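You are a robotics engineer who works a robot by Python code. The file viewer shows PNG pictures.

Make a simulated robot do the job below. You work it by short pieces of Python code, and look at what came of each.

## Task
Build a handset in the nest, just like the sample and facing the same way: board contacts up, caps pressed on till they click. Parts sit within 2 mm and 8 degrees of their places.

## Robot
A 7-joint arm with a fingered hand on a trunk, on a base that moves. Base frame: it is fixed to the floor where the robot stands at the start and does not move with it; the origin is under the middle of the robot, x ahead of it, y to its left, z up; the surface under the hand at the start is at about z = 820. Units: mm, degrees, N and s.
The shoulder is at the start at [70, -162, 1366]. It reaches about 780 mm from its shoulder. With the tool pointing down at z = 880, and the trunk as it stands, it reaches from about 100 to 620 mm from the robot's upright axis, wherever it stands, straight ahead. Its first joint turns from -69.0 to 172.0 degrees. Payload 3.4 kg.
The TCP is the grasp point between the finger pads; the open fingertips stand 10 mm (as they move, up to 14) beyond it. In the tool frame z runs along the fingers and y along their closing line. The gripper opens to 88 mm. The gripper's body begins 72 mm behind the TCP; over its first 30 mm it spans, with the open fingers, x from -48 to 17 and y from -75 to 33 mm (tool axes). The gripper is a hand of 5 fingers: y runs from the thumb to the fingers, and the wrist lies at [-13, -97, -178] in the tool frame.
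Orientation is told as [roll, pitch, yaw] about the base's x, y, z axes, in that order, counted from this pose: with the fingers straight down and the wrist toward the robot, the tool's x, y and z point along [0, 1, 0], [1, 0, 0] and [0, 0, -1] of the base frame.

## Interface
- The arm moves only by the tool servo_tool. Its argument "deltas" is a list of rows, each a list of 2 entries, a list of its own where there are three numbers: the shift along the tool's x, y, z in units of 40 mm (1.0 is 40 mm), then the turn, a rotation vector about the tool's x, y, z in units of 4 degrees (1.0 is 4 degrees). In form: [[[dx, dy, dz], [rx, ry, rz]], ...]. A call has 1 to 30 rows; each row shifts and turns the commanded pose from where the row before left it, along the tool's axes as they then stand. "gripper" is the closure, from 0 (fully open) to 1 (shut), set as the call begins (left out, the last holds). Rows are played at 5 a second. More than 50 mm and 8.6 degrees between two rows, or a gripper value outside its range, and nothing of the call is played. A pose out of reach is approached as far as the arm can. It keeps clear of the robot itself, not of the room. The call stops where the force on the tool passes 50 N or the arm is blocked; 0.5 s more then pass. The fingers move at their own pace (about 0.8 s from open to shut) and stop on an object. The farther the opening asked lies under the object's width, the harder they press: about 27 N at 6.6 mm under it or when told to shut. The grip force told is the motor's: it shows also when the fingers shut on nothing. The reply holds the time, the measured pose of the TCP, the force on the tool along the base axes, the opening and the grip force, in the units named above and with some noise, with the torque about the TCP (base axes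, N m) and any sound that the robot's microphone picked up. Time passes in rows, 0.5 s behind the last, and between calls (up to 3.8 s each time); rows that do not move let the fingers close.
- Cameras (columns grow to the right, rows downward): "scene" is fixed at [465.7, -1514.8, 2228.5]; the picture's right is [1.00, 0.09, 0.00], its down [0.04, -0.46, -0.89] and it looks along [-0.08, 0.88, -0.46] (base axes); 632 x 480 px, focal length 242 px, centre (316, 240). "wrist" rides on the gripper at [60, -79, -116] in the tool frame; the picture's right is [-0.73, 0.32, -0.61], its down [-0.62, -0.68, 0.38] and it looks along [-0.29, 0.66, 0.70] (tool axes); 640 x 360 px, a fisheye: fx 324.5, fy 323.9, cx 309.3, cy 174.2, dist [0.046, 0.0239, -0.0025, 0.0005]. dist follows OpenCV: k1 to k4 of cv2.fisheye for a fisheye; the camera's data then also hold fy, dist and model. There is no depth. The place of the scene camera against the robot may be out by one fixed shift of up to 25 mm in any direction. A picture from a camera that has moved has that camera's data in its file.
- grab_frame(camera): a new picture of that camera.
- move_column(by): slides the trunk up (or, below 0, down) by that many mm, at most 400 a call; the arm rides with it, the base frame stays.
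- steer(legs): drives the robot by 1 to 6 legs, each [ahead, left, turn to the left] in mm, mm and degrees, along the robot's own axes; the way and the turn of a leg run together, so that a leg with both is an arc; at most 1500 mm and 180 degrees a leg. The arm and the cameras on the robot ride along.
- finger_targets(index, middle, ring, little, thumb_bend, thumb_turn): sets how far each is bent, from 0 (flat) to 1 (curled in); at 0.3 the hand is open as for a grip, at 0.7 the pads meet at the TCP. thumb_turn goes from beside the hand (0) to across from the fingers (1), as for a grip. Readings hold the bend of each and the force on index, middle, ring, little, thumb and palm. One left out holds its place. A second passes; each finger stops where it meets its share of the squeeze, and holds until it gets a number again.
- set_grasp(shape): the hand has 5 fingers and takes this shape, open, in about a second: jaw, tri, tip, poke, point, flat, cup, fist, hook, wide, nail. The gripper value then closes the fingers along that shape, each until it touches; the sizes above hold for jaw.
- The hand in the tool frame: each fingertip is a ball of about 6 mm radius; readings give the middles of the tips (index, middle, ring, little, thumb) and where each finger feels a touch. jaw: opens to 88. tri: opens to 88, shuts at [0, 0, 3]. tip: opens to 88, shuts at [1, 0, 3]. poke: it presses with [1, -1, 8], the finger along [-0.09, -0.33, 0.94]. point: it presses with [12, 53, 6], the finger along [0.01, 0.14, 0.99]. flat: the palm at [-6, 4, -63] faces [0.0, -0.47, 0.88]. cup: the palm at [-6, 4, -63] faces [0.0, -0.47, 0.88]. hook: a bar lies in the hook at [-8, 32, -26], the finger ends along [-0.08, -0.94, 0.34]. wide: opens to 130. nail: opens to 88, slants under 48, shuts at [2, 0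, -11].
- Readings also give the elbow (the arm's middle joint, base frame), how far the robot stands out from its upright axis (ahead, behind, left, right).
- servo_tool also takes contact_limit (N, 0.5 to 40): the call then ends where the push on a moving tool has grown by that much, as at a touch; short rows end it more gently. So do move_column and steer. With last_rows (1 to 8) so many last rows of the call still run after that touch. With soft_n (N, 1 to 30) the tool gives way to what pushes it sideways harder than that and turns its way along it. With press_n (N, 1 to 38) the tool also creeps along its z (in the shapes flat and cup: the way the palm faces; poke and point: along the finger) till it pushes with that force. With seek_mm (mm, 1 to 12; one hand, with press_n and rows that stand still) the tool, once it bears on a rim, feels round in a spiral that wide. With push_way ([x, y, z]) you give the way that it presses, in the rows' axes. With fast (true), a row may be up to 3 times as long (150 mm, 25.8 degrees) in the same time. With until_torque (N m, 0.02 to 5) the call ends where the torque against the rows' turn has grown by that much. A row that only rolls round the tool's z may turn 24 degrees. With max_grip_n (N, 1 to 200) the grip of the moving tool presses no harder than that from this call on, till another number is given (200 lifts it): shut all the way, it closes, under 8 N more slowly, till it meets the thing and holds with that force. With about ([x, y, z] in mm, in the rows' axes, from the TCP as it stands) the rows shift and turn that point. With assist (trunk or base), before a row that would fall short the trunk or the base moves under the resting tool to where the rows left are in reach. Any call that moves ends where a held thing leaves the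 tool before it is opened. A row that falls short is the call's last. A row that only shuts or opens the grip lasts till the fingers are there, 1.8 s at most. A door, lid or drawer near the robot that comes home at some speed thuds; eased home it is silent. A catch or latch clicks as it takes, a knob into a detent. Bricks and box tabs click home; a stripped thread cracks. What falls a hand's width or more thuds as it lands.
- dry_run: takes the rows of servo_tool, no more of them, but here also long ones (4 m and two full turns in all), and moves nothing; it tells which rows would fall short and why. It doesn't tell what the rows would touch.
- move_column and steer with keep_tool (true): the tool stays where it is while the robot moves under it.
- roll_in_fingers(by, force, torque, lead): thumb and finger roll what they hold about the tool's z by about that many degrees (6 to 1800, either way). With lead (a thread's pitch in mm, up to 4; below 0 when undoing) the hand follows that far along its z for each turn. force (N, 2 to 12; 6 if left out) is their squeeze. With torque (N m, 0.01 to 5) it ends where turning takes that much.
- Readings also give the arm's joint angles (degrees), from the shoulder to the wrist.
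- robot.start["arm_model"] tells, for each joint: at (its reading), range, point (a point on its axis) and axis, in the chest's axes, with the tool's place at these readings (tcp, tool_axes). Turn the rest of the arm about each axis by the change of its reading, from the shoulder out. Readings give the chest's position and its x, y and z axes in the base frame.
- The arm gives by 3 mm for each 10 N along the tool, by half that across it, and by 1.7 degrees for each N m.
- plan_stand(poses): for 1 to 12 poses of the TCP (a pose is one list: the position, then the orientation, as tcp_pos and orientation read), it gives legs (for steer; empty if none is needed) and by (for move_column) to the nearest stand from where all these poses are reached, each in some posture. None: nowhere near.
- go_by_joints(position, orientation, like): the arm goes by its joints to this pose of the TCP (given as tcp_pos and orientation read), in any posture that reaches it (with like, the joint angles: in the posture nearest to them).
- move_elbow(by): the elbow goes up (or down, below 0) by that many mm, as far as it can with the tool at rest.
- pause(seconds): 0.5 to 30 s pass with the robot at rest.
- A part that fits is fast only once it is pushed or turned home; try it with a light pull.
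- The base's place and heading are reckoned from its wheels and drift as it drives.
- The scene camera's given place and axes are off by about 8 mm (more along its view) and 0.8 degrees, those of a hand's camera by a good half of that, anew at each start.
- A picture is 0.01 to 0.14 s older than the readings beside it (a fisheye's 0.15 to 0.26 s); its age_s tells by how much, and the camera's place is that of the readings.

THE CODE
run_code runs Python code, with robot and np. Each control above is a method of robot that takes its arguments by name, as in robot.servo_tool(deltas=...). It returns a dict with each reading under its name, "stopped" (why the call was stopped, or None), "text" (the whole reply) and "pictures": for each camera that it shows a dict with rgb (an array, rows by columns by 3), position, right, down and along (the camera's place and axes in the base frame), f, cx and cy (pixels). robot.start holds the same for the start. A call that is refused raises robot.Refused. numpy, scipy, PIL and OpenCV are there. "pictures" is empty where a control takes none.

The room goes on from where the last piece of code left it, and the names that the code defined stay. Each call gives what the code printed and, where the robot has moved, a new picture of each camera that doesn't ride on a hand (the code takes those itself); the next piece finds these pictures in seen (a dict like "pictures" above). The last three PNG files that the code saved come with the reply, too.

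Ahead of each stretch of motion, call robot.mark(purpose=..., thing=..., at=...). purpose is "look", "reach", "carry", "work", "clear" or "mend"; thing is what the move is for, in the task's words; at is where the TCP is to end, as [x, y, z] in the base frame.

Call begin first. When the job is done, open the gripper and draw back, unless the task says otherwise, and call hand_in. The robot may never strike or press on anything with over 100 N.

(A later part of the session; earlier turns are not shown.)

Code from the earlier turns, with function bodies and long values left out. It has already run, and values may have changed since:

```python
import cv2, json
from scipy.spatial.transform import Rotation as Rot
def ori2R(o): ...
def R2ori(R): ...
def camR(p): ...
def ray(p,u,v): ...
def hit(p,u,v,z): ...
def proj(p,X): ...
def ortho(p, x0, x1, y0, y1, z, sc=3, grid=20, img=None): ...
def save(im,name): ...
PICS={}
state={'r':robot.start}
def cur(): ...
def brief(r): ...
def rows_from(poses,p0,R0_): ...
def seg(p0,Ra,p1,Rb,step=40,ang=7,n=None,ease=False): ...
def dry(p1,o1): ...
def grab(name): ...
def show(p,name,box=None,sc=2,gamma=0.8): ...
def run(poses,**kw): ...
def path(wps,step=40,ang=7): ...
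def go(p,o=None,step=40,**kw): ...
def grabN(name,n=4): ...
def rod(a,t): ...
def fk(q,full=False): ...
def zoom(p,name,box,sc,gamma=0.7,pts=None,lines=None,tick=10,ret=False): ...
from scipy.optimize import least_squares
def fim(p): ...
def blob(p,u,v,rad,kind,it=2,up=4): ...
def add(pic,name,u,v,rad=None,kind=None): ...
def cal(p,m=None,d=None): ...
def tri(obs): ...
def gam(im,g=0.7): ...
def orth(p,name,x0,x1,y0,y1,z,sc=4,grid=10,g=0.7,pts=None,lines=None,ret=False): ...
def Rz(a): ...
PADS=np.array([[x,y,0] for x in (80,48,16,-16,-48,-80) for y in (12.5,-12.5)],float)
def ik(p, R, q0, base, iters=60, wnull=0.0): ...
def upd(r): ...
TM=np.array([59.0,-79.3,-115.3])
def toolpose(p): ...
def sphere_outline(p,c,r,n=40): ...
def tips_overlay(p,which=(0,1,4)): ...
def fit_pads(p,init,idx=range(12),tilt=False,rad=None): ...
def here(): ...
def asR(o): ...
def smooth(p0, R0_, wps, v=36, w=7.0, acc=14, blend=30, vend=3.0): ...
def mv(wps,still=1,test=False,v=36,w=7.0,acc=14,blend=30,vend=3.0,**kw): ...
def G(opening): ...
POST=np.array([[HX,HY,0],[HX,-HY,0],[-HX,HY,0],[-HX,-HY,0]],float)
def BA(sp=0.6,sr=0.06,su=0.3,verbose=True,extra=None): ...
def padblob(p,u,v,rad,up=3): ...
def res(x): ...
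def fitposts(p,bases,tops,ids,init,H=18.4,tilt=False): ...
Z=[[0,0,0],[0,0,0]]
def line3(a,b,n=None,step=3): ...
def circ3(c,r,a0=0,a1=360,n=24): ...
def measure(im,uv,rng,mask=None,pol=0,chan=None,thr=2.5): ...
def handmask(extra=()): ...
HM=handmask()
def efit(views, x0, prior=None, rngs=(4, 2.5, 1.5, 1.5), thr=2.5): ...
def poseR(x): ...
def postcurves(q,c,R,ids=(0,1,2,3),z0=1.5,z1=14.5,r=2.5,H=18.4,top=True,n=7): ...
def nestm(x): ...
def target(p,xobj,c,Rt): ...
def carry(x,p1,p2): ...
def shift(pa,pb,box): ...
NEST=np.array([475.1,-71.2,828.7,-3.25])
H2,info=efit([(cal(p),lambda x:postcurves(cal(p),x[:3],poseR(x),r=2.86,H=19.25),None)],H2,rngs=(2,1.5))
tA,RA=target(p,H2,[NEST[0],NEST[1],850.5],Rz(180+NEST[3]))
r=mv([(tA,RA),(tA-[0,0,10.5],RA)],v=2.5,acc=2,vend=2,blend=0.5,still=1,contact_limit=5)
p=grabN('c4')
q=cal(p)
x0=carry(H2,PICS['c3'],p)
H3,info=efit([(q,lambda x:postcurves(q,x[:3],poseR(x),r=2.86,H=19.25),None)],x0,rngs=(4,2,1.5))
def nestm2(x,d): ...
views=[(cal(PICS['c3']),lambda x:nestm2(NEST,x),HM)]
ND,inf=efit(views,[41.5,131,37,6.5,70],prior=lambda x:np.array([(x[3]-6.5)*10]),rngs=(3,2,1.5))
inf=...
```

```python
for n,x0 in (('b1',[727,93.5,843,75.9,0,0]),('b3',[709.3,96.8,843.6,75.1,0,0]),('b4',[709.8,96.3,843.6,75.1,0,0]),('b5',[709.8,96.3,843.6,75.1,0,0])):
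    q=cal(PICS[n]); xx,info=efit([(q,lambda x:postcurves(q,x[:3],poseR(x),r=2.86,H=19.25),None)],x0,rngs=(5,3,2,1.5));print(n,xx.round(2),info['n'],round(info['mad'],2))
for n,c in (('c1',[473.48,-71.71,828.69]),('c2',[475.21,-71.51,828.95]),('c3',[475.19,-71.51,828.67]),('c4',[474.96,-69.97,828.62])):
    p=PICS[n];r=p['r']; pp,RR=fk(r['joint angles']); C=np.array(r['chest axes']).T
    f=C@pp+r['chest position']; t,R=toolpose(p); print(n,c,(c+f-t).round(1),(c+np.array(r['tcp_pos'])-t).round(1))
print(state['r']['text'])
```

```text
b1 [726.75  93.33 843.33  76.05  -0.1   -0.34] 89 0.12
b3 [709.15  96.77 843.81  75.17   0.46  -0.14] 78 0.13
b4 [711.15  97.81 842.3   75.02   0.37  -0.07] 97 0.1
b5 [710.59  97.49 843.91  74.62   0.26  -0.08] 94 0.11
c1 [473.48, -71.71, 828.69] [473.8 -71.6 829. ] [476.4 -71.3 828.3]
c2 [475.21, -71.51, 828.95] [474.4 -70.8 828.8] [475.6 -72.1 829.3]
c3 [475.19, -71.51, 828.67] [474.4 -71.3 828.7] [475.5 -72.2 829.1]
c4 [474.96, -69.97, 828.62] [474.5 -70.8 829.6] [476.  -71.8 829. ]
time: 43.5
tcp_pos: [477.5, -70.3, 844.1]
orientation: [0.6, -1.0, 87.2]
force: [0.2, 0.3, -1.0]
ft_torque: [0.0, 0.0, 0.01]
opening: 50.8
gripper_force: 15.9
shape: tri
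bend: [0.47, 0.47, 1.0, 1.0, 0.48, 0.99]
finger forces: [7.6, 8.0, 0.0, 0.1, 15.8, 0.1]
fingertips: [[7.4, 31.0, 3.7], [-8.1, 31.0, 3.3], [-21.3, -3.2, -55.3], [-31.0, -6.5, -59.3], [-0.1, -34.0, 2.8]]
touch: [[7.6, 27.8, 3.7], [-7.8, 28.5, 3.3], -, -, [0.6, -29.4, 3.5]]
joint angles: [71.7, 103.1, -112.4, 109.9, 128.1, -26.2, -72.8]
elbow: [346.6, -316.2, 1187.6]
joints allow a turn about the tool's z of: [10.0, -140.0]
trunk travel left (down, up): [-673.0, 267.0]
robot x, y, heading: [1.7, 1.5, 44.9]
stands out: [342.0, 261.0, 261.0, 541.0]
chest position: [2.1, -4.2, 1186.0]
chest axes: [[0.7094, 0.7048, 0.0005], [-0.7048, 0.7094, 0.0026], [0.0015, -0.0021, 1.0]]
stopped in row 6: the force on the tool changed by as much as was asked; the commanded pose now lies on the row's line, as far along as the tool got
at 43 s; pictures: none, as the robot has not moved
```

```python
robot.mark(purpose='work',thing='back plate',at=[477,-70.5,841.5])
r=upd(robot.servo_tool(deltas=[Z]*4,press_n=7,soft_n=2)); print(r['text'].split('\n')[-1],r.get('mean force'))
p=grabN('c5');q=cal(p)
x0=carry(H3,PICS['c4'],p);print(x0.round(2))
H4,info=efit([(q,lambda x:postcurves(q,x[:3],poseR(x),r=2.86,H=19.25),None)],x0,rngs=(5,3,2,1.5));print(H4.round(2),info['n'],info['mad'])
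xn,inf=efit([(q,lambda x:nestm2(x,ND),HM)],NEST+[0,1,0,0],prior=lambda x:np.array([(x[2]-828.7)*1]),rngs=(4,3,2,1.5));print(xn.round(2),inf['mad'])
zoom(p,'a.png',(0,0,480,360),2.8,gamma=0.55,lines=info['lines'][0])
```

```text
t 44.4 stop None tcp [476.9, -69.4, 841.3] ori [0.6, -1.0, 87.2] F [-1.6, -0.9, 6.3] T [-0.07, 0.01, -0.03] open 50.2 gf 16.1
chest axes: [[0.7094, 0.7048, 0.0009], [-0.7048, 0.7094, 0.0019], [0.0007, -0.002, 1.0]] [-0.18, -0.47, 2.36]
[475.5  -70.73 841.44 176.32  -0.2   -0.78]
[475.55 -70.98 842.21 176.34   0.27  -0.07] 93 0.11691273848527686
[475.9  -71.17 827.31  -3.51] 0.1294507263967898
at 44 s; pictures: scene, a.png
```

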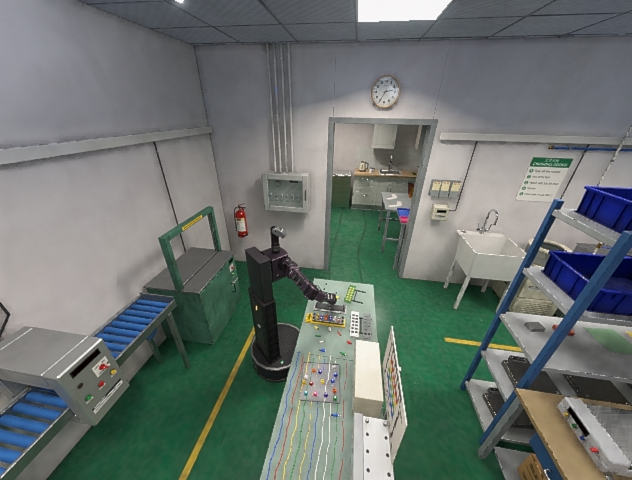

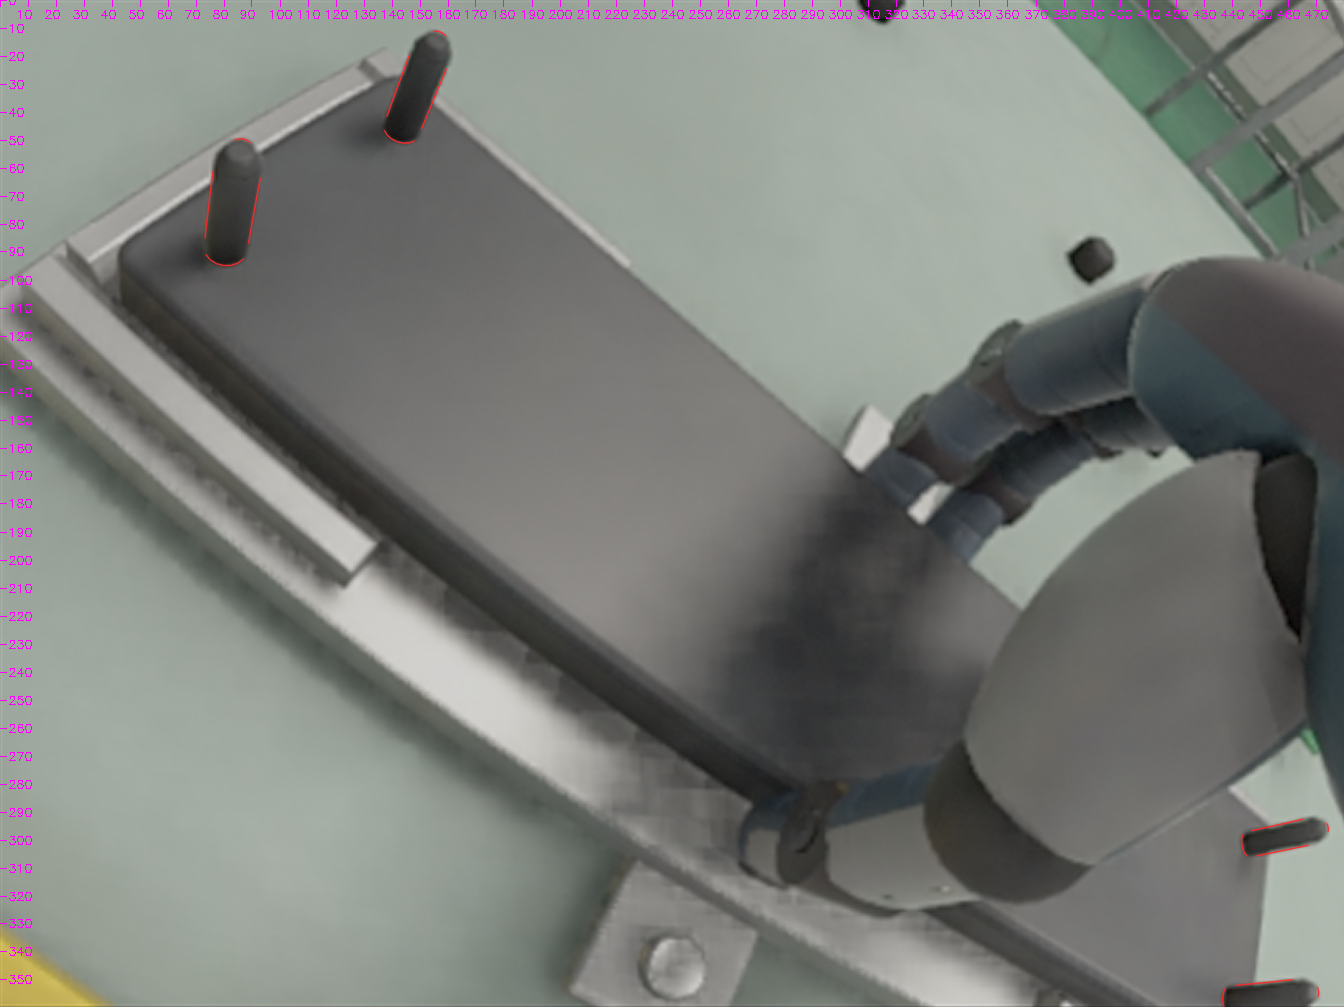

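```python
def fixpic(p):
    if 'pos_raw' not in p:
        p['pos_raw']=p['position'].copy(); t,R=toolpose(p); p['position']=np.array(p['tcp'],float)+R@TM
    return p
_grab=grab
def grab(name): return fixpic(_grab(name))
for p in PICS.values(): fixpic(p)
def here():
    q=robot.grab_frame(camera='wrist')['pictures']['wrist']; return np.array(state['r']['tcp_pos'],float),toolpose(q)[1]
q=cal(PICS['c5']); H4,info=efit([(q,lambda x:postcurves(q,x[:3],poseR(x),r=2.86,H=19.25),None)],H4+[-0.3,0.5,1.5,0,0,0],rngs=(5,3,2,1.5));print(H4.round(2),info['mad']); SEAT=H4.copy()
def fit_pads(p,init,idx=range(12),tilt=False):
    q=cal(p); x=np.r_[init[:4],0,0] if len(init)<6 else np.array(init[:6],float)
    idx=list(idx)
    for it in range(2):
        W=PADS[idx]@poseR(x).T+x[:3]; uv=proj(q,W)
        ob=np.array([padblob(p,u[0],u[1],int(11.5*324/np.linalg.norm(w-q['position']))) for u,w in zip(uv,W)])
        s=least_squares(lambda x:np.r_[(proj(q,PADS[idx]@poseR(x).T+x[:3])-ob).ravel(),x[4:]*(0.01 if tilt else 10)],x,loss='soft_l1',f_scale=0.3); x=s.x
    return x,s.fun[:-2].std()
print(fit_pads(PICS['a4'],[638.6,116,830.3,76.2]),fit_pads(PICS['b5'],[639.6,116,830.3,76.2],idx=[1,3,5]))
robot.mark(purpose='clear',thing='back plate',at=[476.9,-69.4,880])
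r=upd(robot.servo_tool(deltas=[[[0,0,-1.0/40],[0,0,0]],Z],gripper=G(70)))
t,R=here()
robot.mark(purpose='reach',thing='board',at=[639.6,116,865])
r=mv([([t[0],t[1],895],87),([628,105,895],-8),([639.6,116,865],-13.9)],v=38,w=7,blend=25,still=1)
p=grabN('d1'); show(p,'a.png')
```

```text
[475.51 -71.01 843.78 176.34   0.27  -0.07] 0.11630104810019902
(array([638.56627579, 114.32809032, 830.14724626,  76.2165412 ,   0.00045522,  -0.00037075]), np.float64(0.09051933632243878)) (array([640.00206795, 113.40533728, 831.02120854,  76.46069819,   0.        ,  -0.00020304]), np.float64(0.26075903511638704))
t 45.3 stop None tcp [477.0, -69.7, 838.7] ori [0.6, -1.0, 87.2] F [0.2, 0.1, 0.3] T [-0.03, 0.0, -0.05] open 71.4 gf 0.1
t 50.3 stop None tcp [640.1, 116.2, 865.6] ori [0.0, 0.3, -13.8] F [-0.1, 0.2, 0.4] T [0.0, -0.01, 0.01] open 69.7 gf 0.0
  cam-tcp [640.1 116.2 865.6] [  0.03   0.19 -13.88] q [76.2, 56.9, -98.4, 89.3, 44.1, -75.9, 104.5]
at 50 s; pictures: scene, a.png
```

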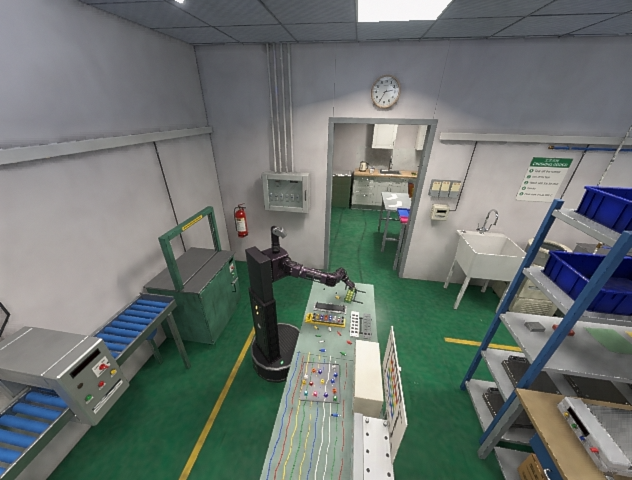

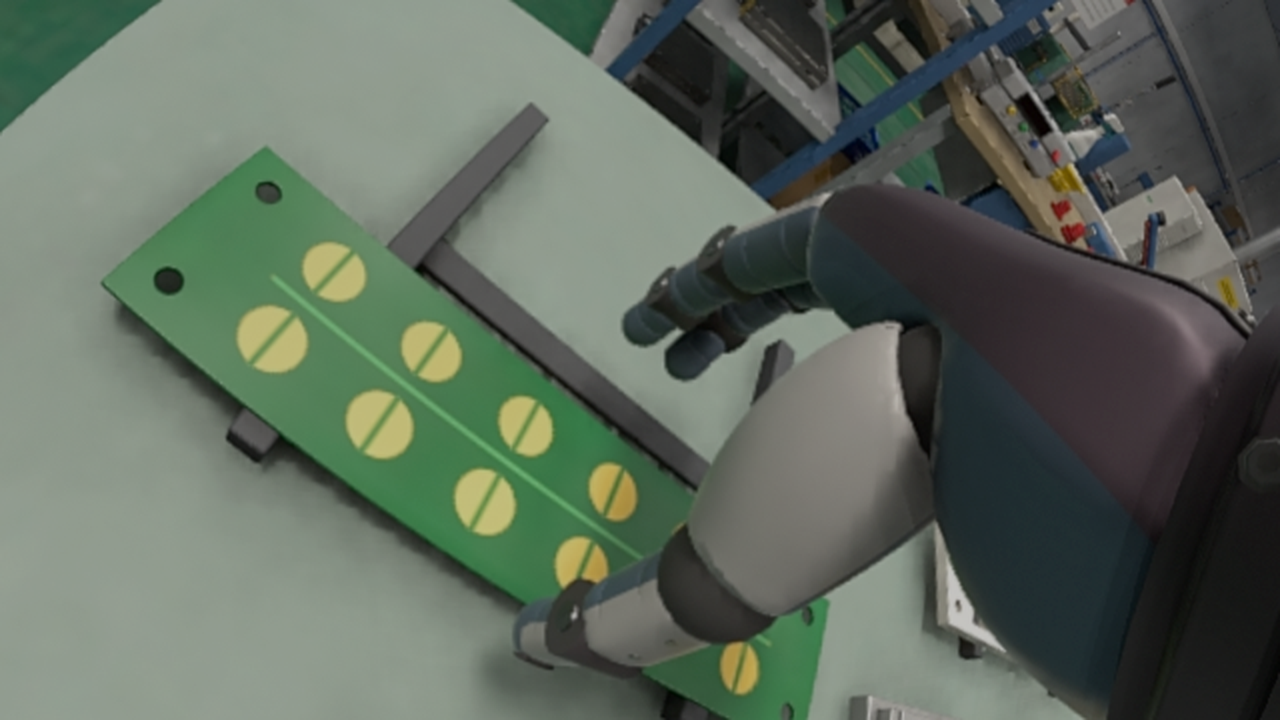

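```python
def rect3(x0,x1,y0,y1,z=0,m=1.5,step=3,sides='fbln'):
    out=[]
    if 'f' in sides: out.append(line3((x1,y0+m,z),(x1,y1-m,z),step=step))
    if 'l' in sides: out.append(line3((x1-m,y1,z),(x0+m,y1,z),step=step))
    if 'b' in sides: out.append(line3((x0,y1-m,z),(x0,y0+m,z),step=step))
    if 'n' in sides: out.append(line3((x0+m,y0,z),(x1-m,y0,z),step=step))
    return out
def L3(a,b,n): return line3(a,b,n)
def boardm(x,d):
    pr,hr,hx,hy,L,W=d; c=x[:3];R=poseR(x)
    cs=[circ3(k,pr,n=20) for k in PADS]+[circ3((sx*hx,sy*hy,0),hr,n=14) for sx in (1,-1) for sy in (1,-1)]
    cs+=[L3((L,-26,0),(L,26,0),16),L3((-L,26,0),(-L,-26,0),16),L3((-112,-W,0),(112,-W,0),60)]
    return [k@R.T+c for k in cs]
p=PICS['d1'];q=cal(p)
HM2=np.zeros((360,640),np.uint8)
cv2.fillPoly(HM2,[np.array([(298,170),(320,135),(360,110),(425,85),(520,105),(640,160),(640,360),(520,360),(485,320),(462,268),(392,312),(376,325),(352,326),(320,342),(254,340),(252,305),(272,286),(325,262),(341,245),(345,215),(320,212)],np.int32)],1);HM2=HM2>0
x0,sd=fit_pads(p,[639.6,115,830.5,76.2],idx=[0,1,2,3,4,5,7]);print(x0.round(2),sd)
xx,info=efit([(q,lambda x:boardm(x[:6],x[6:]),HM2)],np.r_[x0,9,3.5,107,18,117,29],rngs=(3,2,1.5));print(xx.round(2),info['n'],info['mad'],info['sd'].round(2))
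BD=xx[6:].copy();BOARD=xx[:6].copy()
zoom(p,'a.png',(40,60,430,360),3.5,lines=info['lines'][0])
```

```text
[639.58 113.54 831.91  75.92   0.    -0.  ] 0.06250829966984217
[639.56 113.51 832.22  75.98   0.37  -0.13   8.28   3.49 106.87  18.01 117.7   30.54] 264 0.11695385389182641 [0.06 0.04 0.11 0.04 0.17 0.04 0.02 0.05 0.1  0.08 0.1  0.1 ]
at 50 s; pictures: a.png
```

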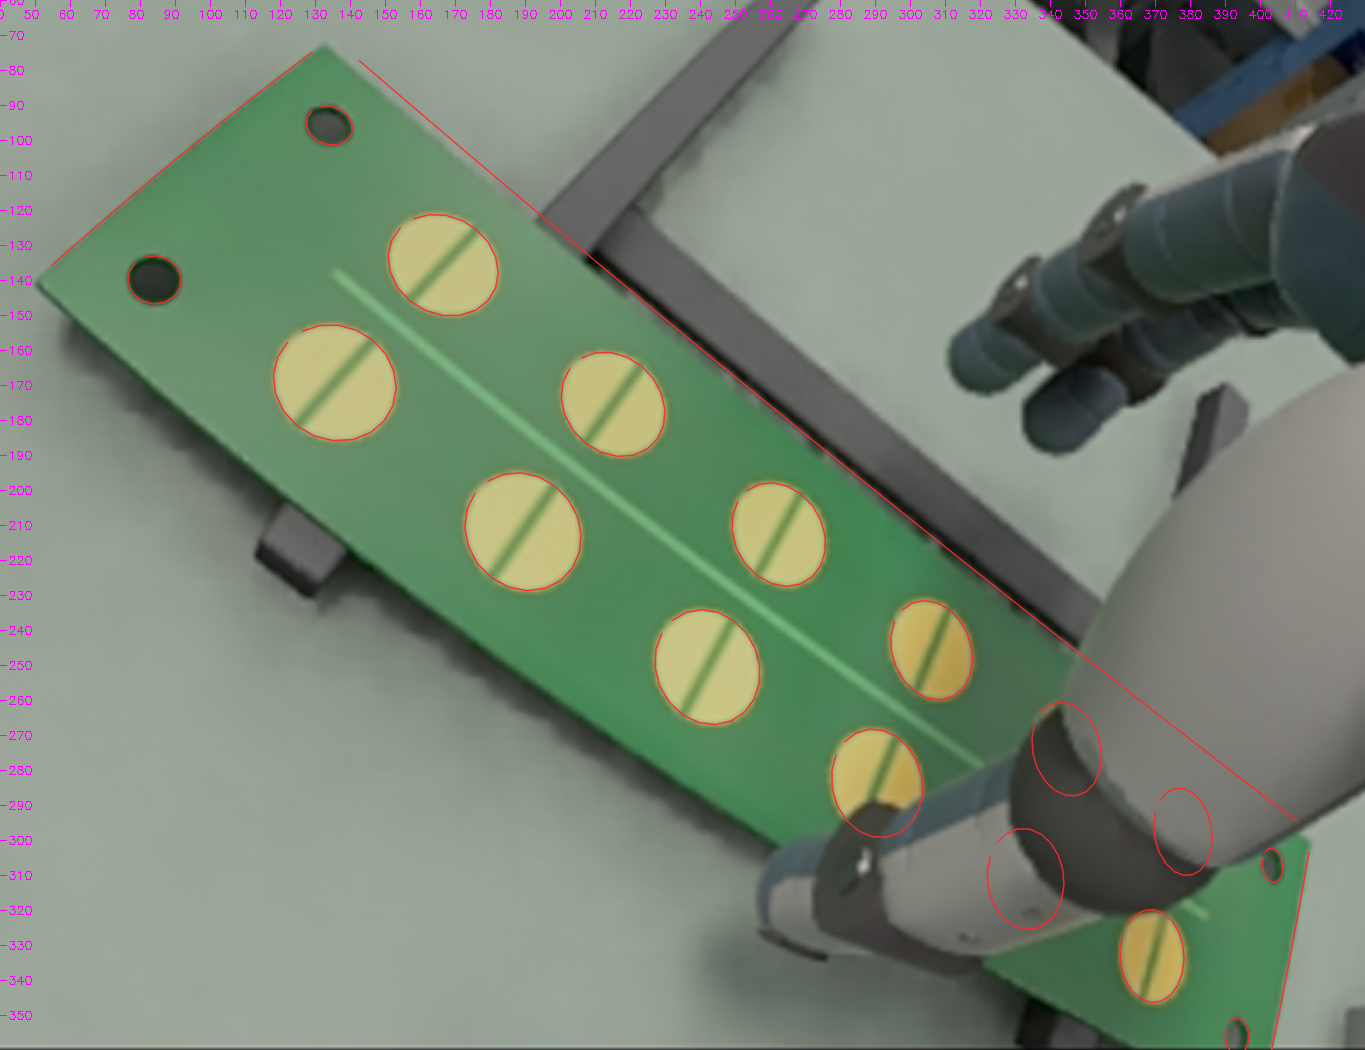

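```python
BD[5]=29;BD[4]=117.3
for z in (821,824,826,828):
    print(z,[(Rz(-76)@(hit(q,u,v,z)-BOARD[:3])).round(1) for u,v in [(300,188.3),(300,202.5),(300,207)]], [(Rz(-76)@(hit(cal(PICS['b1']),u,v,z)-BOARD[:3])).round(1) for u,v in [(200,311),(200,329.5)]])
a=zoom(p,'',(270,170,330,230),10,ret=True,gamma=0.5);b=zoom(PICS['b1'],'',(170,290,230,350),10,ret=True,gamma=0.5);save(np.hstack([a,b]),'a.png')
```

```text
821 [array([ -1.9, -51.4, -11.2]), array([ -6.1, -42.4, -11.2]), array([ -7.4, -39.6, -11.2])] [array([  9.5, -50.1, -11.2]), array([  4.5, -40.9, -11.2])]
824 [array([ -0.7, -48.9,  -8.2]), array([ -4.8, -40.1,  -8.2]), array([ -6.1, -37.3,  -8.2])] [array([ 10.4, -49.5,  -8.2]), array([  5.4, -40.4,  -8.2])]
826 [array([  0.1, -47.3,  -6.2]), array([ -3.9, -38.5,  -6.2]), array([ -5.2, -35.8,  -6.2])] [array([ 11. , -49.1,  -6.2]), array([  6.1, -40.1,  -6.2])]
828 [array([  0.9, -45.6,  -4.2]), array([ -3.1, -36.9,  -4.2]), array([ -4.3, -34.3,  -4.2])] [array([ 11.5, -48.7,  -4.2]), array([  6.7, -39.8,  -4.2])]
at 50 s; pictures: a.png
```

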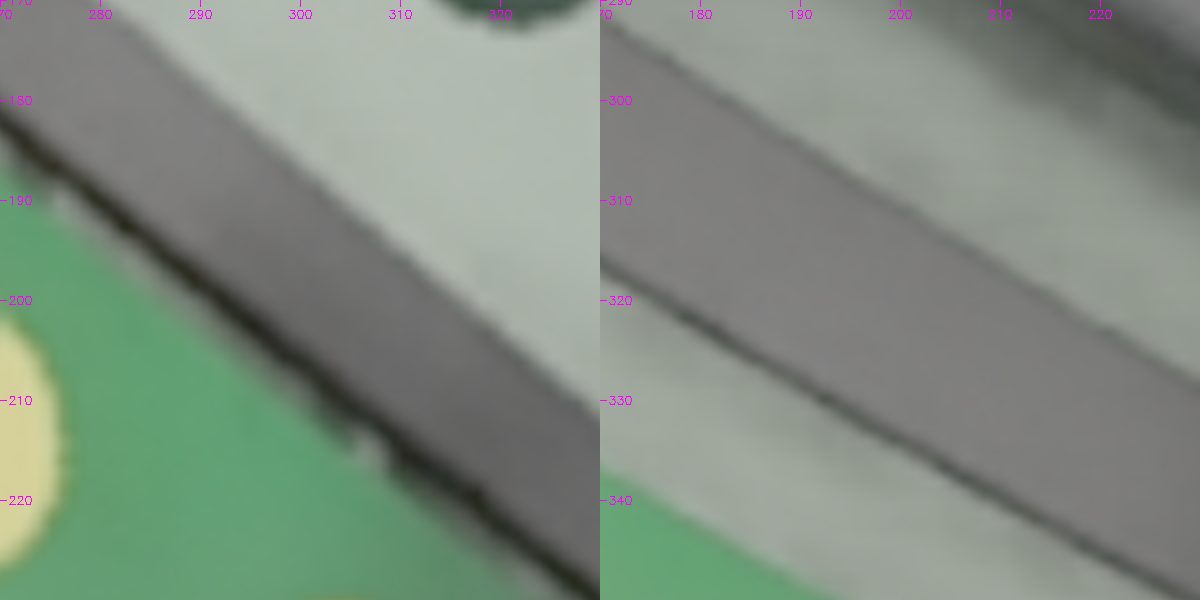

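```python
yaw=BOARD[3]-90; c=BOARD[:3]+Rz(yaw)@[0.8,0,0]
robot.mark(purpose='reach',thing='board',at=[float(c[0]),float(c[1]),834.2])
r=mv([([c[0],c[1],834.2],yaw)],v=14,acc=7,vend=2,still=1)
print(r['fingertips'],r.get('touch'))
p=grabN('d2');q=cal(p)
xx,info=efit([(q,lambda x:boardm(x,BD)[:16],HM2)],BOARD,rngs=(5,3,2,1.5));print(xx.round(2),info['n'],info['mad'])
t,R=toolpose(p);print('in tool',(R.T@(xx[:3]-t)).round(2))
zoom(p,'a.png',(20,0,480,360),2.8,lines=info['lines'][0])
```

```text
t 51.5 stop None tcp [639.1, 113.3, 835.3] ori [0.0, 0.3, -13.8] F [0.2, 0.8, -0.6] T [-0.03, 0.02, 0.02] open 69.7 gf 0.2
  cam-tcp [639.1 113.3 835.3] [  0.02   0.31 -13.96] q [72.3, 55.4, -98.7, 86.2, 41.8, -72.5, 106.3]
[[8.0, 40.8, 3.5], [-7.7, 41.0, 3.0], [-20.8, -6.3, -45.6], [-31.4, -6.6, -52.4], [-0.3, -42.5, 2.0]] None
[638.15 114.67 831.62  75.86   0.33  -0.07] 214 0.17229449270566993
in tool [ 1.1  -1.23  3.69]
at 52 s; pictures: scene, a.png
```

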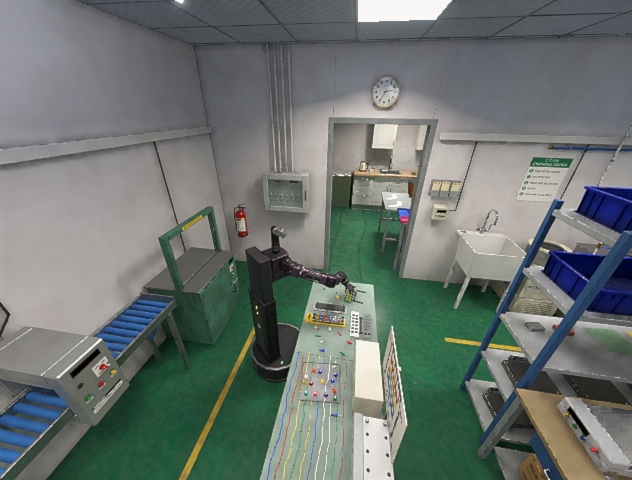

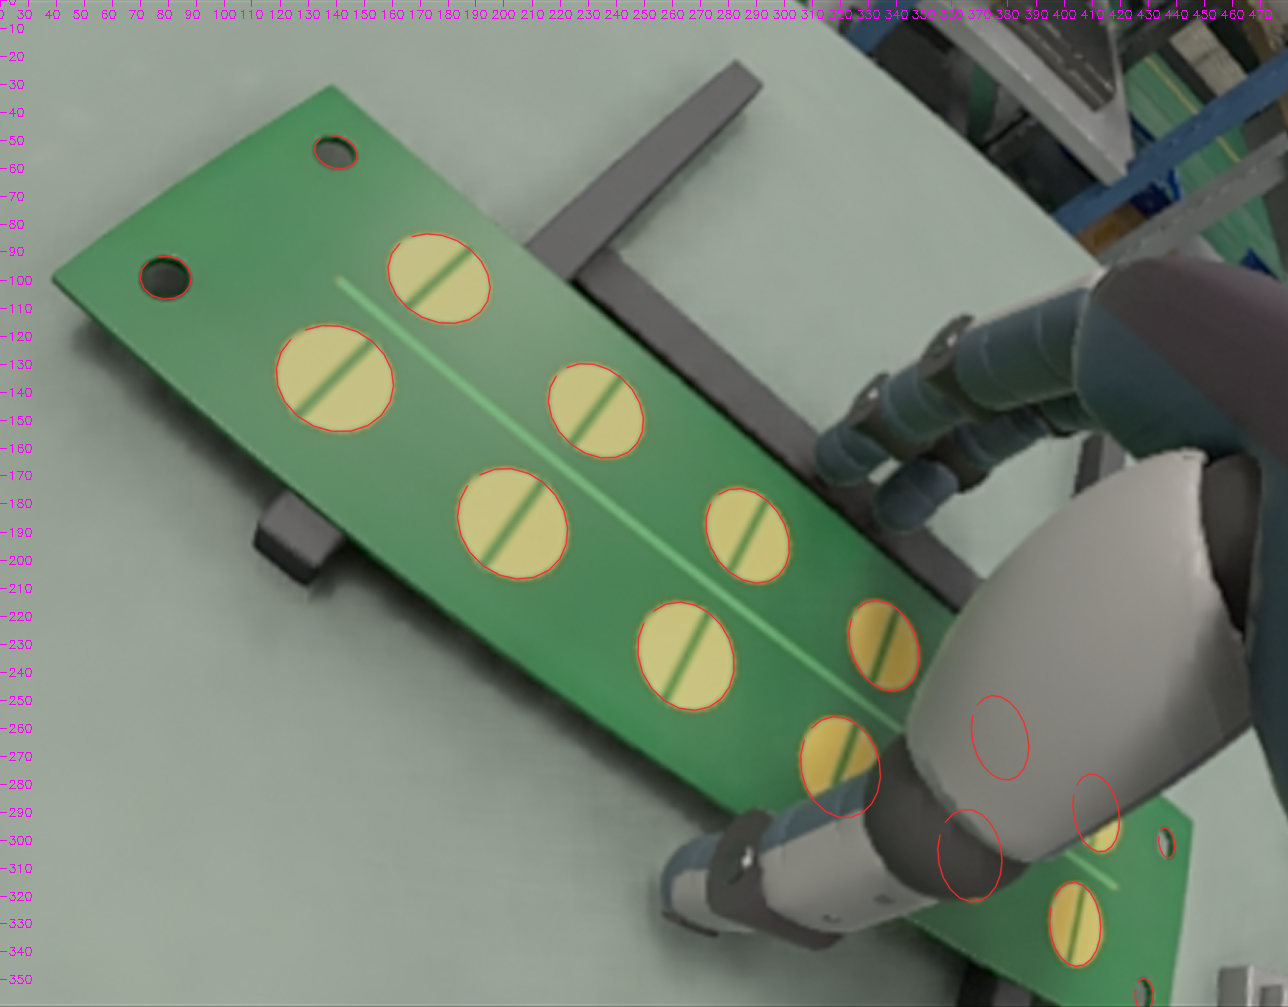

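```python
r=upd(robot.servo_tool(deltas=[[[0.8/40,0,1.8/40],[0,0,0]]]))
r=upd(robot.servo_tool(deltas=[Z]*3,gripper=1.0,max_grip_n=10)); print(r['fingertips'],r.get('touch'),r['finger forces'])
p=grabN('d3');q=cal(p)
xx,info=efit([(q,lambda x:boardm(x,BD)[:16],HM2)],BOARD,rngs=(5,3,2,1.5));print(xx.round(2),info['n'],info['mad'])
t,R=toolpose(p);print('in tool',(R.T@(xx[:3]-t)).round(2)); HB=xx.copy()
zoom(p,'a.png',(20,0,480,360),2.8,lines=info['lines'][0])
```

```text
t 52.2 stop None tcp [640.5, 113.3, 833.8] ori [0.0, 0.2, -13.8] F [-0.6, 0.2, 1.6] T [-0.04, -0.05, -0.03] open 69.6 gf 0.0
t 54.1 stop None tcp [640.7, 113.3, 833.3] ori [0.0, 0.3, -13.8] F [-0.3, 0.3, -0.2] T [0.01, 0.05, 0.01] open 53.4 gf 9.7
[[7.3, 32.3, 2.4], [-7.4, 33.5, 3.4], [-20.7, -5.9, -52.1], [-29.5, -6.6, -57.3], [-0.3, -33.4, 2.9]] [[7.0, 29.0, 3.5], [-6.3, 29.1, 3.0], None, None, [-0.1, -29.0, 2.8]] [4.4, 4.9, 0.0, 0.0, 9.3, 0.0]
[641.16 113.6  831.76  76.     0.27  -0.07] 212 0.19019430466071247
in tool [0.4  0.38 1.54]
at 54 s; pictures: scene, a.png
```

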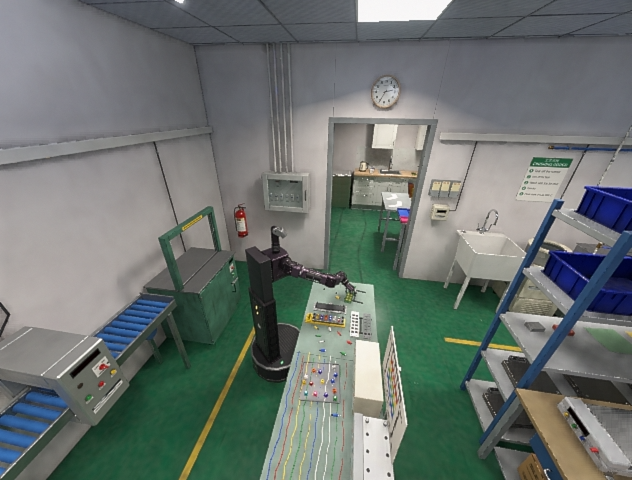

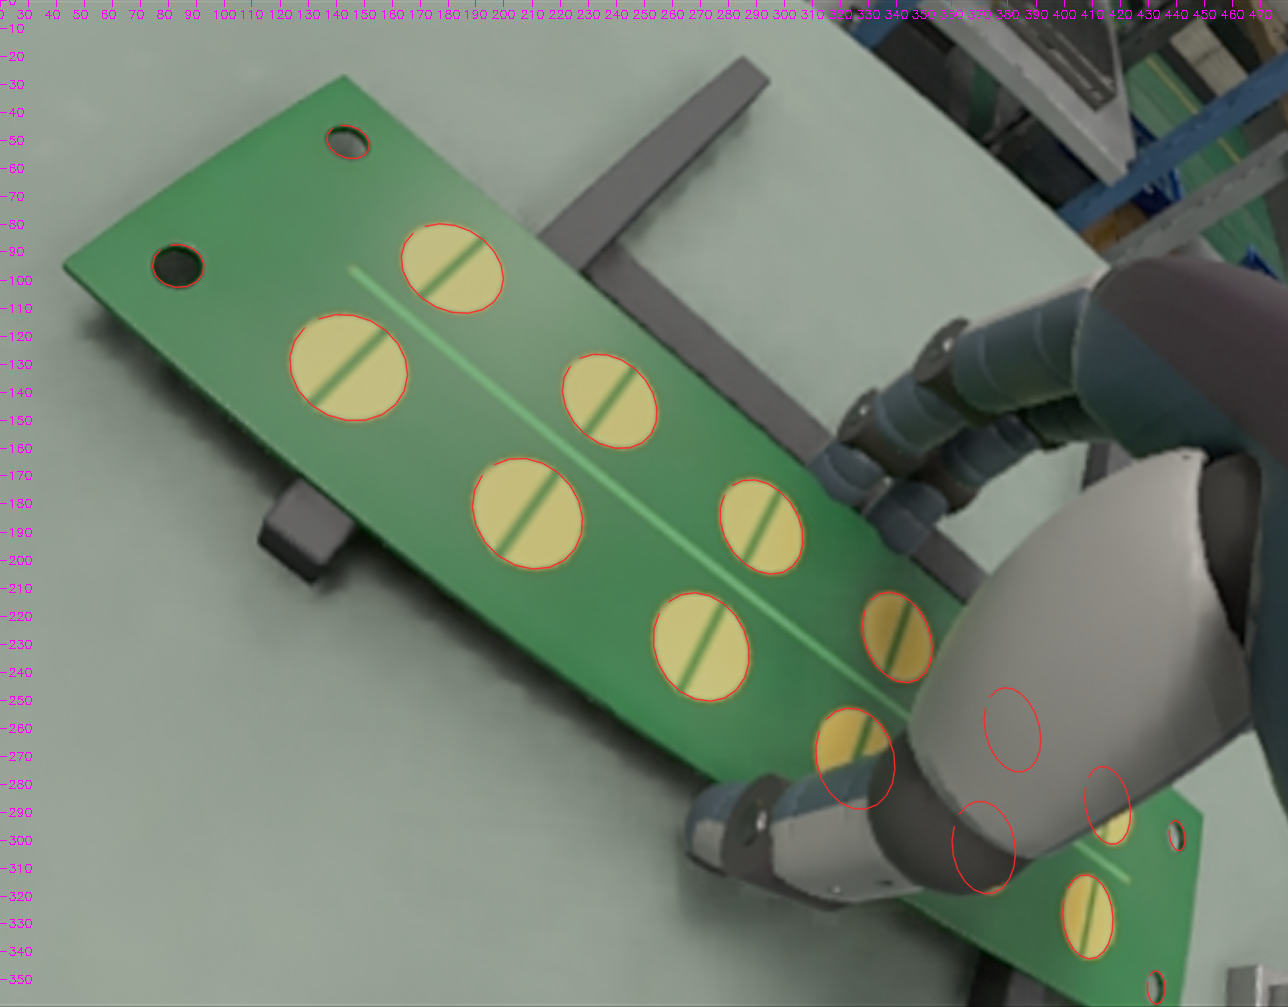

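```python
tA,RA=target(PICS['d3'],HB,[SEAT[0],SEAT[1],879],Rz(SEAT[3])@Rot.from_rotvec([0.27,-0.07,0],degrees=True).as_matrix()); print(tA,R2ori(RA))
t,R=here()
robot.mark(purpose='carry',thing='board',at=list(map(float,tA)))
r=mv([([t[0],t[1],885],-13.9),([490,-60,903],83),(tA,RA)],v=36,w=6.5,blend=25,still=2)
print(r.get('touch'),r['finger forces'])
p=grabN('e1');q=cal(p)
x0=carry(HB,PICS['d3'],p);print(x0.round(2))
HB1,info=efit([(q,lambda x:boardm(x,BD)[:16],HM2)],x0,rngs=(3,2,1.5));print(HB1.round(2),info['n'],info['mad'])
xn,inf=efit([(q,lambda x:nestm2(x,ND),HM2)],NEST+[0.8,0,0,-0.2],prior=lambda x:np.array([(x[2]-828.9)*1]),rngs=(4,3,2,1.5));print(xn.round(2),inf['mad'],inf['parts'])
zoom(p,'a.png',(0,0,480,360),2.8,gamma=0.55,lines=[proj(q,k) for k in postcurves(q,SEAT[:3],poseR(SEAT),r=2.86,H=19.25)]+inf['lines'][0])
```

```text
[475.88714175 -71.40233067 880.5445032 ] [ 0.04002007  0.20706671 86.43664224]
t 59.4 stop None tcp [475.3, -70.7, 880.8] ori [-0.1, 0.3, 86.1] F [0.9, 0.1, -0.4] T [-0.01, 0.0, -0.01] open 52.0 gf 10.2
  cam-tcp [475.3 -70.7 880.8] [-0.07  0.29 86.11] q [73.5, 108.2, -106.0, 115.7, 116.1, -32.1, -58.2]
[[9.0, 29.5, 2.6], [-8.3, 29.7, 3.2], None, None, [0.7, -28.4, 2.3]] [4.7, 4.9, 0.0, 0.0, 9.7, 0.1]
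[474.92 -70.3  879.25 176.02   0.35   0.04]
[474.79 -70.31 878.95 176.13   0.76   0.58] 214 0.22715773369188053
[475.86 -70.89 829.2   -2.96] 0.2901303646184117 [(48, -0.04), (8, -0.02), (17, 0.39), (1, 0.23), (8, 0.06), (2, 0.54), (12, 0.37)]
at 59 s; pictures: scene, a.png
```

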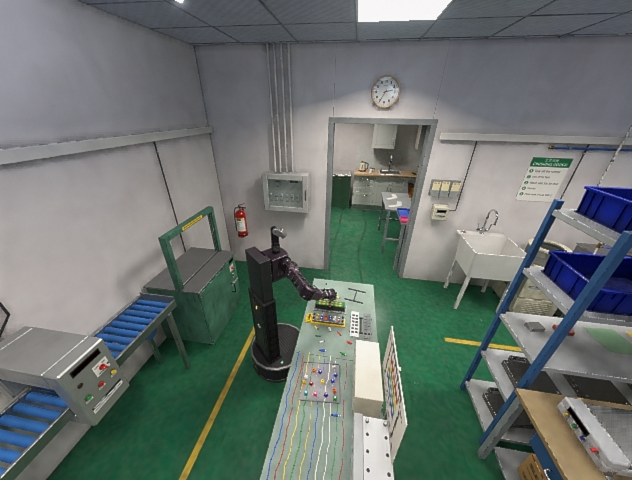

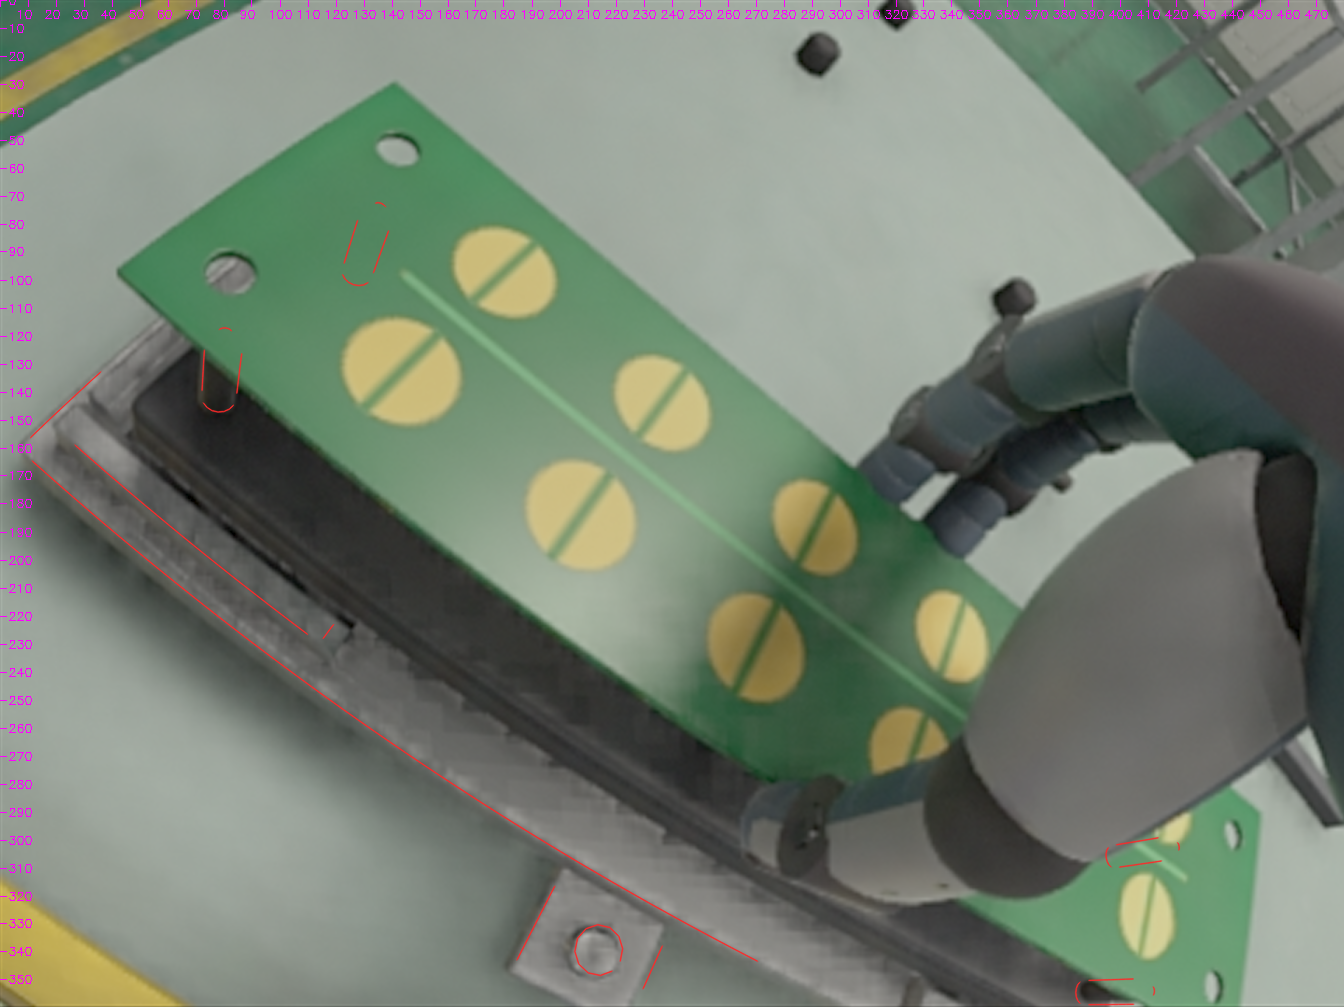

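```python
p=grabN('e1',10);q=cal(p)
def postvis(q,x,zs,ids=(0,2)):
    out=[]
    for i,z1 in zip(ids,zs): out+=postcurves(q,x[:3],poseR(np.r_[x[:4],SEAT[4:6]]),ids=[i],z0=1.0,z1=z1,r=2.86,top=False,n=5)
    return out
xp,inf=efit([(q,lambda x:postvis(q,x,(4.5,4)),None)],SEAT[:4],prior=lambda x:np.array([(x[2]-843.8)*1]),rngs=(2.5,2,1.5),thr=0.8);print(xp.round(2),inf['parts'],inf['sd'].round(2))
L=inf['lines'][0]
a=zoom(p,'',(50,115,110,165),12,gamma=0.4,lines=L,ret=True);b=zoom(p,'',(360,310,420,360),12,gamma=0.4,lines=L,ret=True)
c=zoom(p,'',(50,115,110,165),12,gamma=0.4,ret=True);d=zoom(p,'',(360,310,420,360),12,gamma=0.4,ret=True)
save(np.vstack([np.hstack([a,b]),np.hstack([c,d])]),'a.png')
```

```text
[475.86 -71.38 844.59 176.7 ] [(5, 0.75), (5, -0.15), (7, 0.07), (4, -0.08), (0, None), (6, 0.0)] [0.11 0.11 0.18 0.06]
at 59 s; pictures: a.png
```

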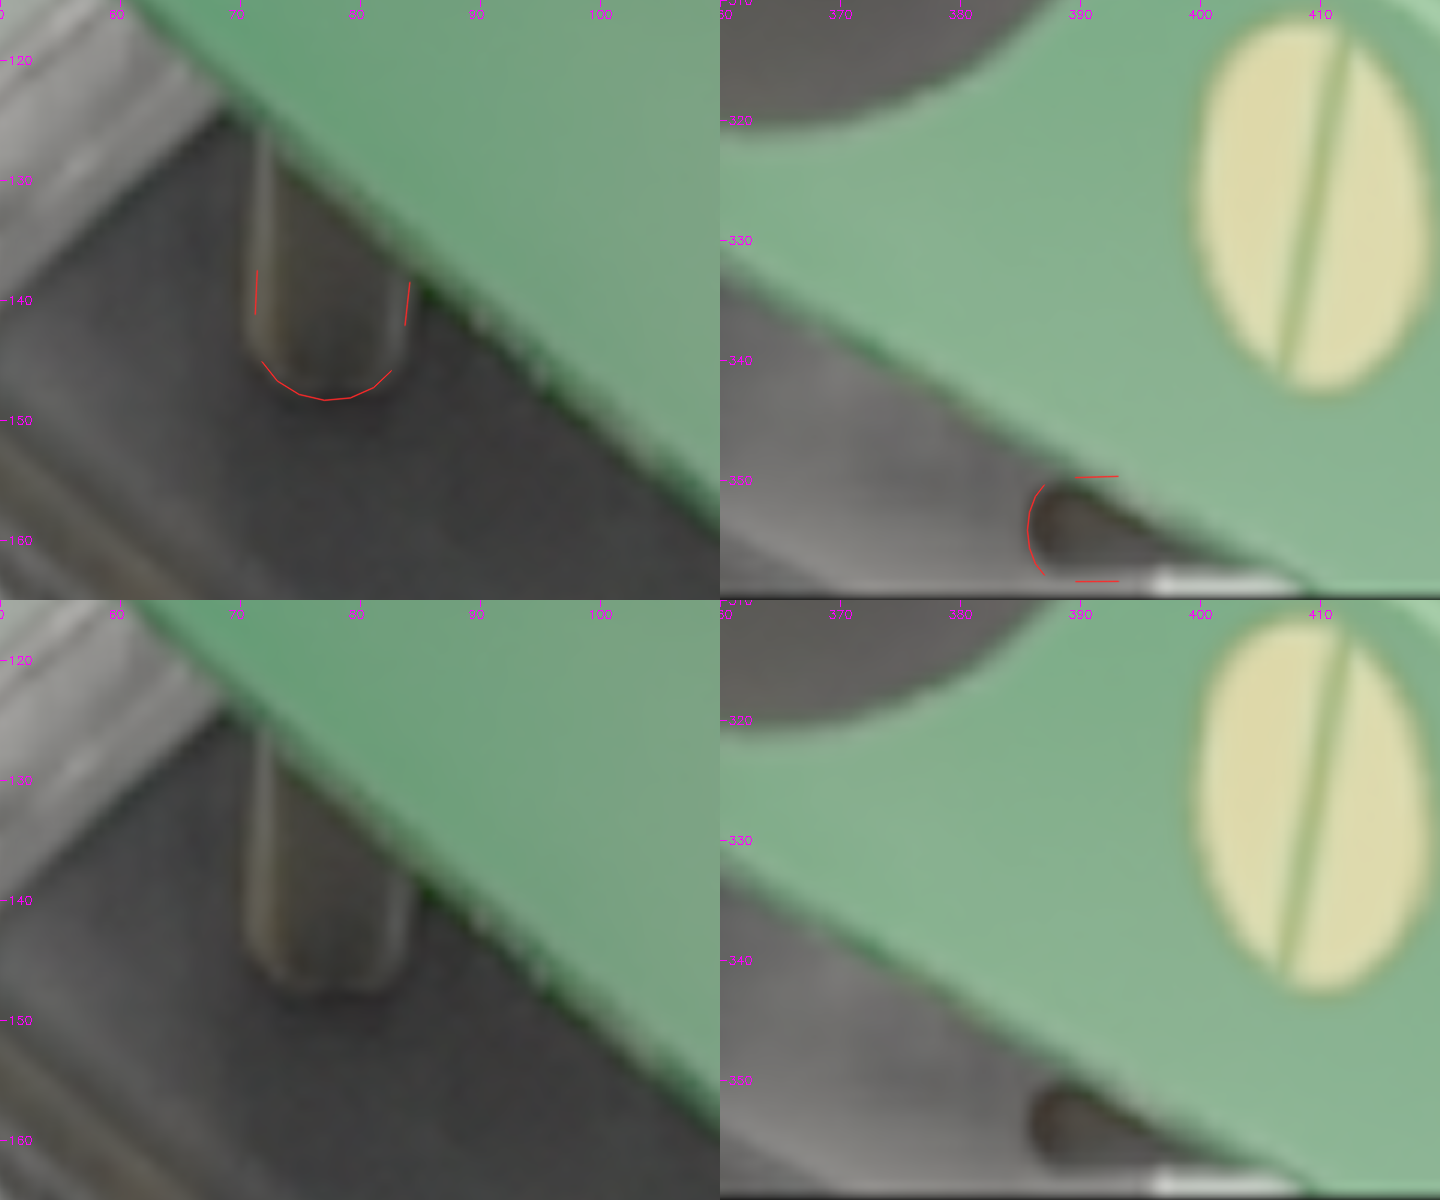

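```python
LEVEL=Rot.from_rotvec([0.27,-0.07,0],degrees=True).as_matrix()
def inplate(xo,xp):
    # hole minus post, in the posts' frame, for the 4 posts
    H=POST@poseR(xo).T+xo[:3]; Pp=POST@Rz(xp[3]).T+xp[:3]
    return ((H-Pp)@Rz(xp[3]-180)).round(2)
REL=xp-np.r_[xn[:3],xn[3]]; print(REL.round(2))
tA,RA=target(PICS['e1'],HB1,[xp[0],xp[1],867.8],Rz(xp[3])@LEVEL); print(tA,R2ori(RA))
robot.mark(purpose='carry',thing='board',at=[float(tA[0]),float(tA[1]),848.0])
r=mv([(tA,RA)],v=6,acc=4,vend=2,still=2)
p=grabN('e2',8);q=cal(p)
HB2,info=efit([(q,lambda x:boardm(x,BD)[:16],HM2)],carry(HB1,PICS['e1'],p),rngs=(3,2,1.5));print(HB2.round(2),info['n'],info['mad'])
xn2,inf=efit([(q,lambda x:nestm2(x,ND),HM2)],xn,prior=lambda x:np.array([(x[2]-829.2)*1]),rngs=(4,3,2,1.5));print(xn2.round(2),inf['mad'],inf['parts'])
xp2=xn2+REL; print(inplate(HB2,xp2))
L=[proj(q,k) for k in postvis(q,xp2,(4.5,4))]+inf['lines'][0]
zoom(p,'a.png',(0,0,480,360),2.8,gamma=0.5,lines=L)
```

```text
[ -0.01  -0.49  15.4  179.66]
[476.38677901 -71.78337958 869.64509118] [ 0.58483929 -0.19790709 86.68176172]
t 60.9 stop None tcp [475.3, -71.9, 868.3] ori [0.5, -0.4, 86.9] F [0.0, -0.4, -0.8] T [0.0, 0.0, -0.02] open 52.9 gf 10.1
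  cam-tcp [475.3 -71.9 868.3] [ 0.6  -0.35 86.8 ] q [74.7, 106.9, -109.2, 113.5, 119.8, -31.5, -63.2]
[474.36 -71.46 866.37 175.7   -0.05  -0.06] 212 0.21967092593359597
[475.36 -71.63 827.21  -3.32] 0.3656337040495292 [(46, -0.0), (8, 0.45), (18, 0.21), (2, -0.42), (8, 0.08), (1, -0.41), (12, 0.58)]
[[-1.22  1.78 23.86]
 [-0.82  1.78 23.89]
 [-1.23 -0.58 23.63]
 [-0.83 -0.59 23.66]]
at 61 s; pictures: scene, a.png
```

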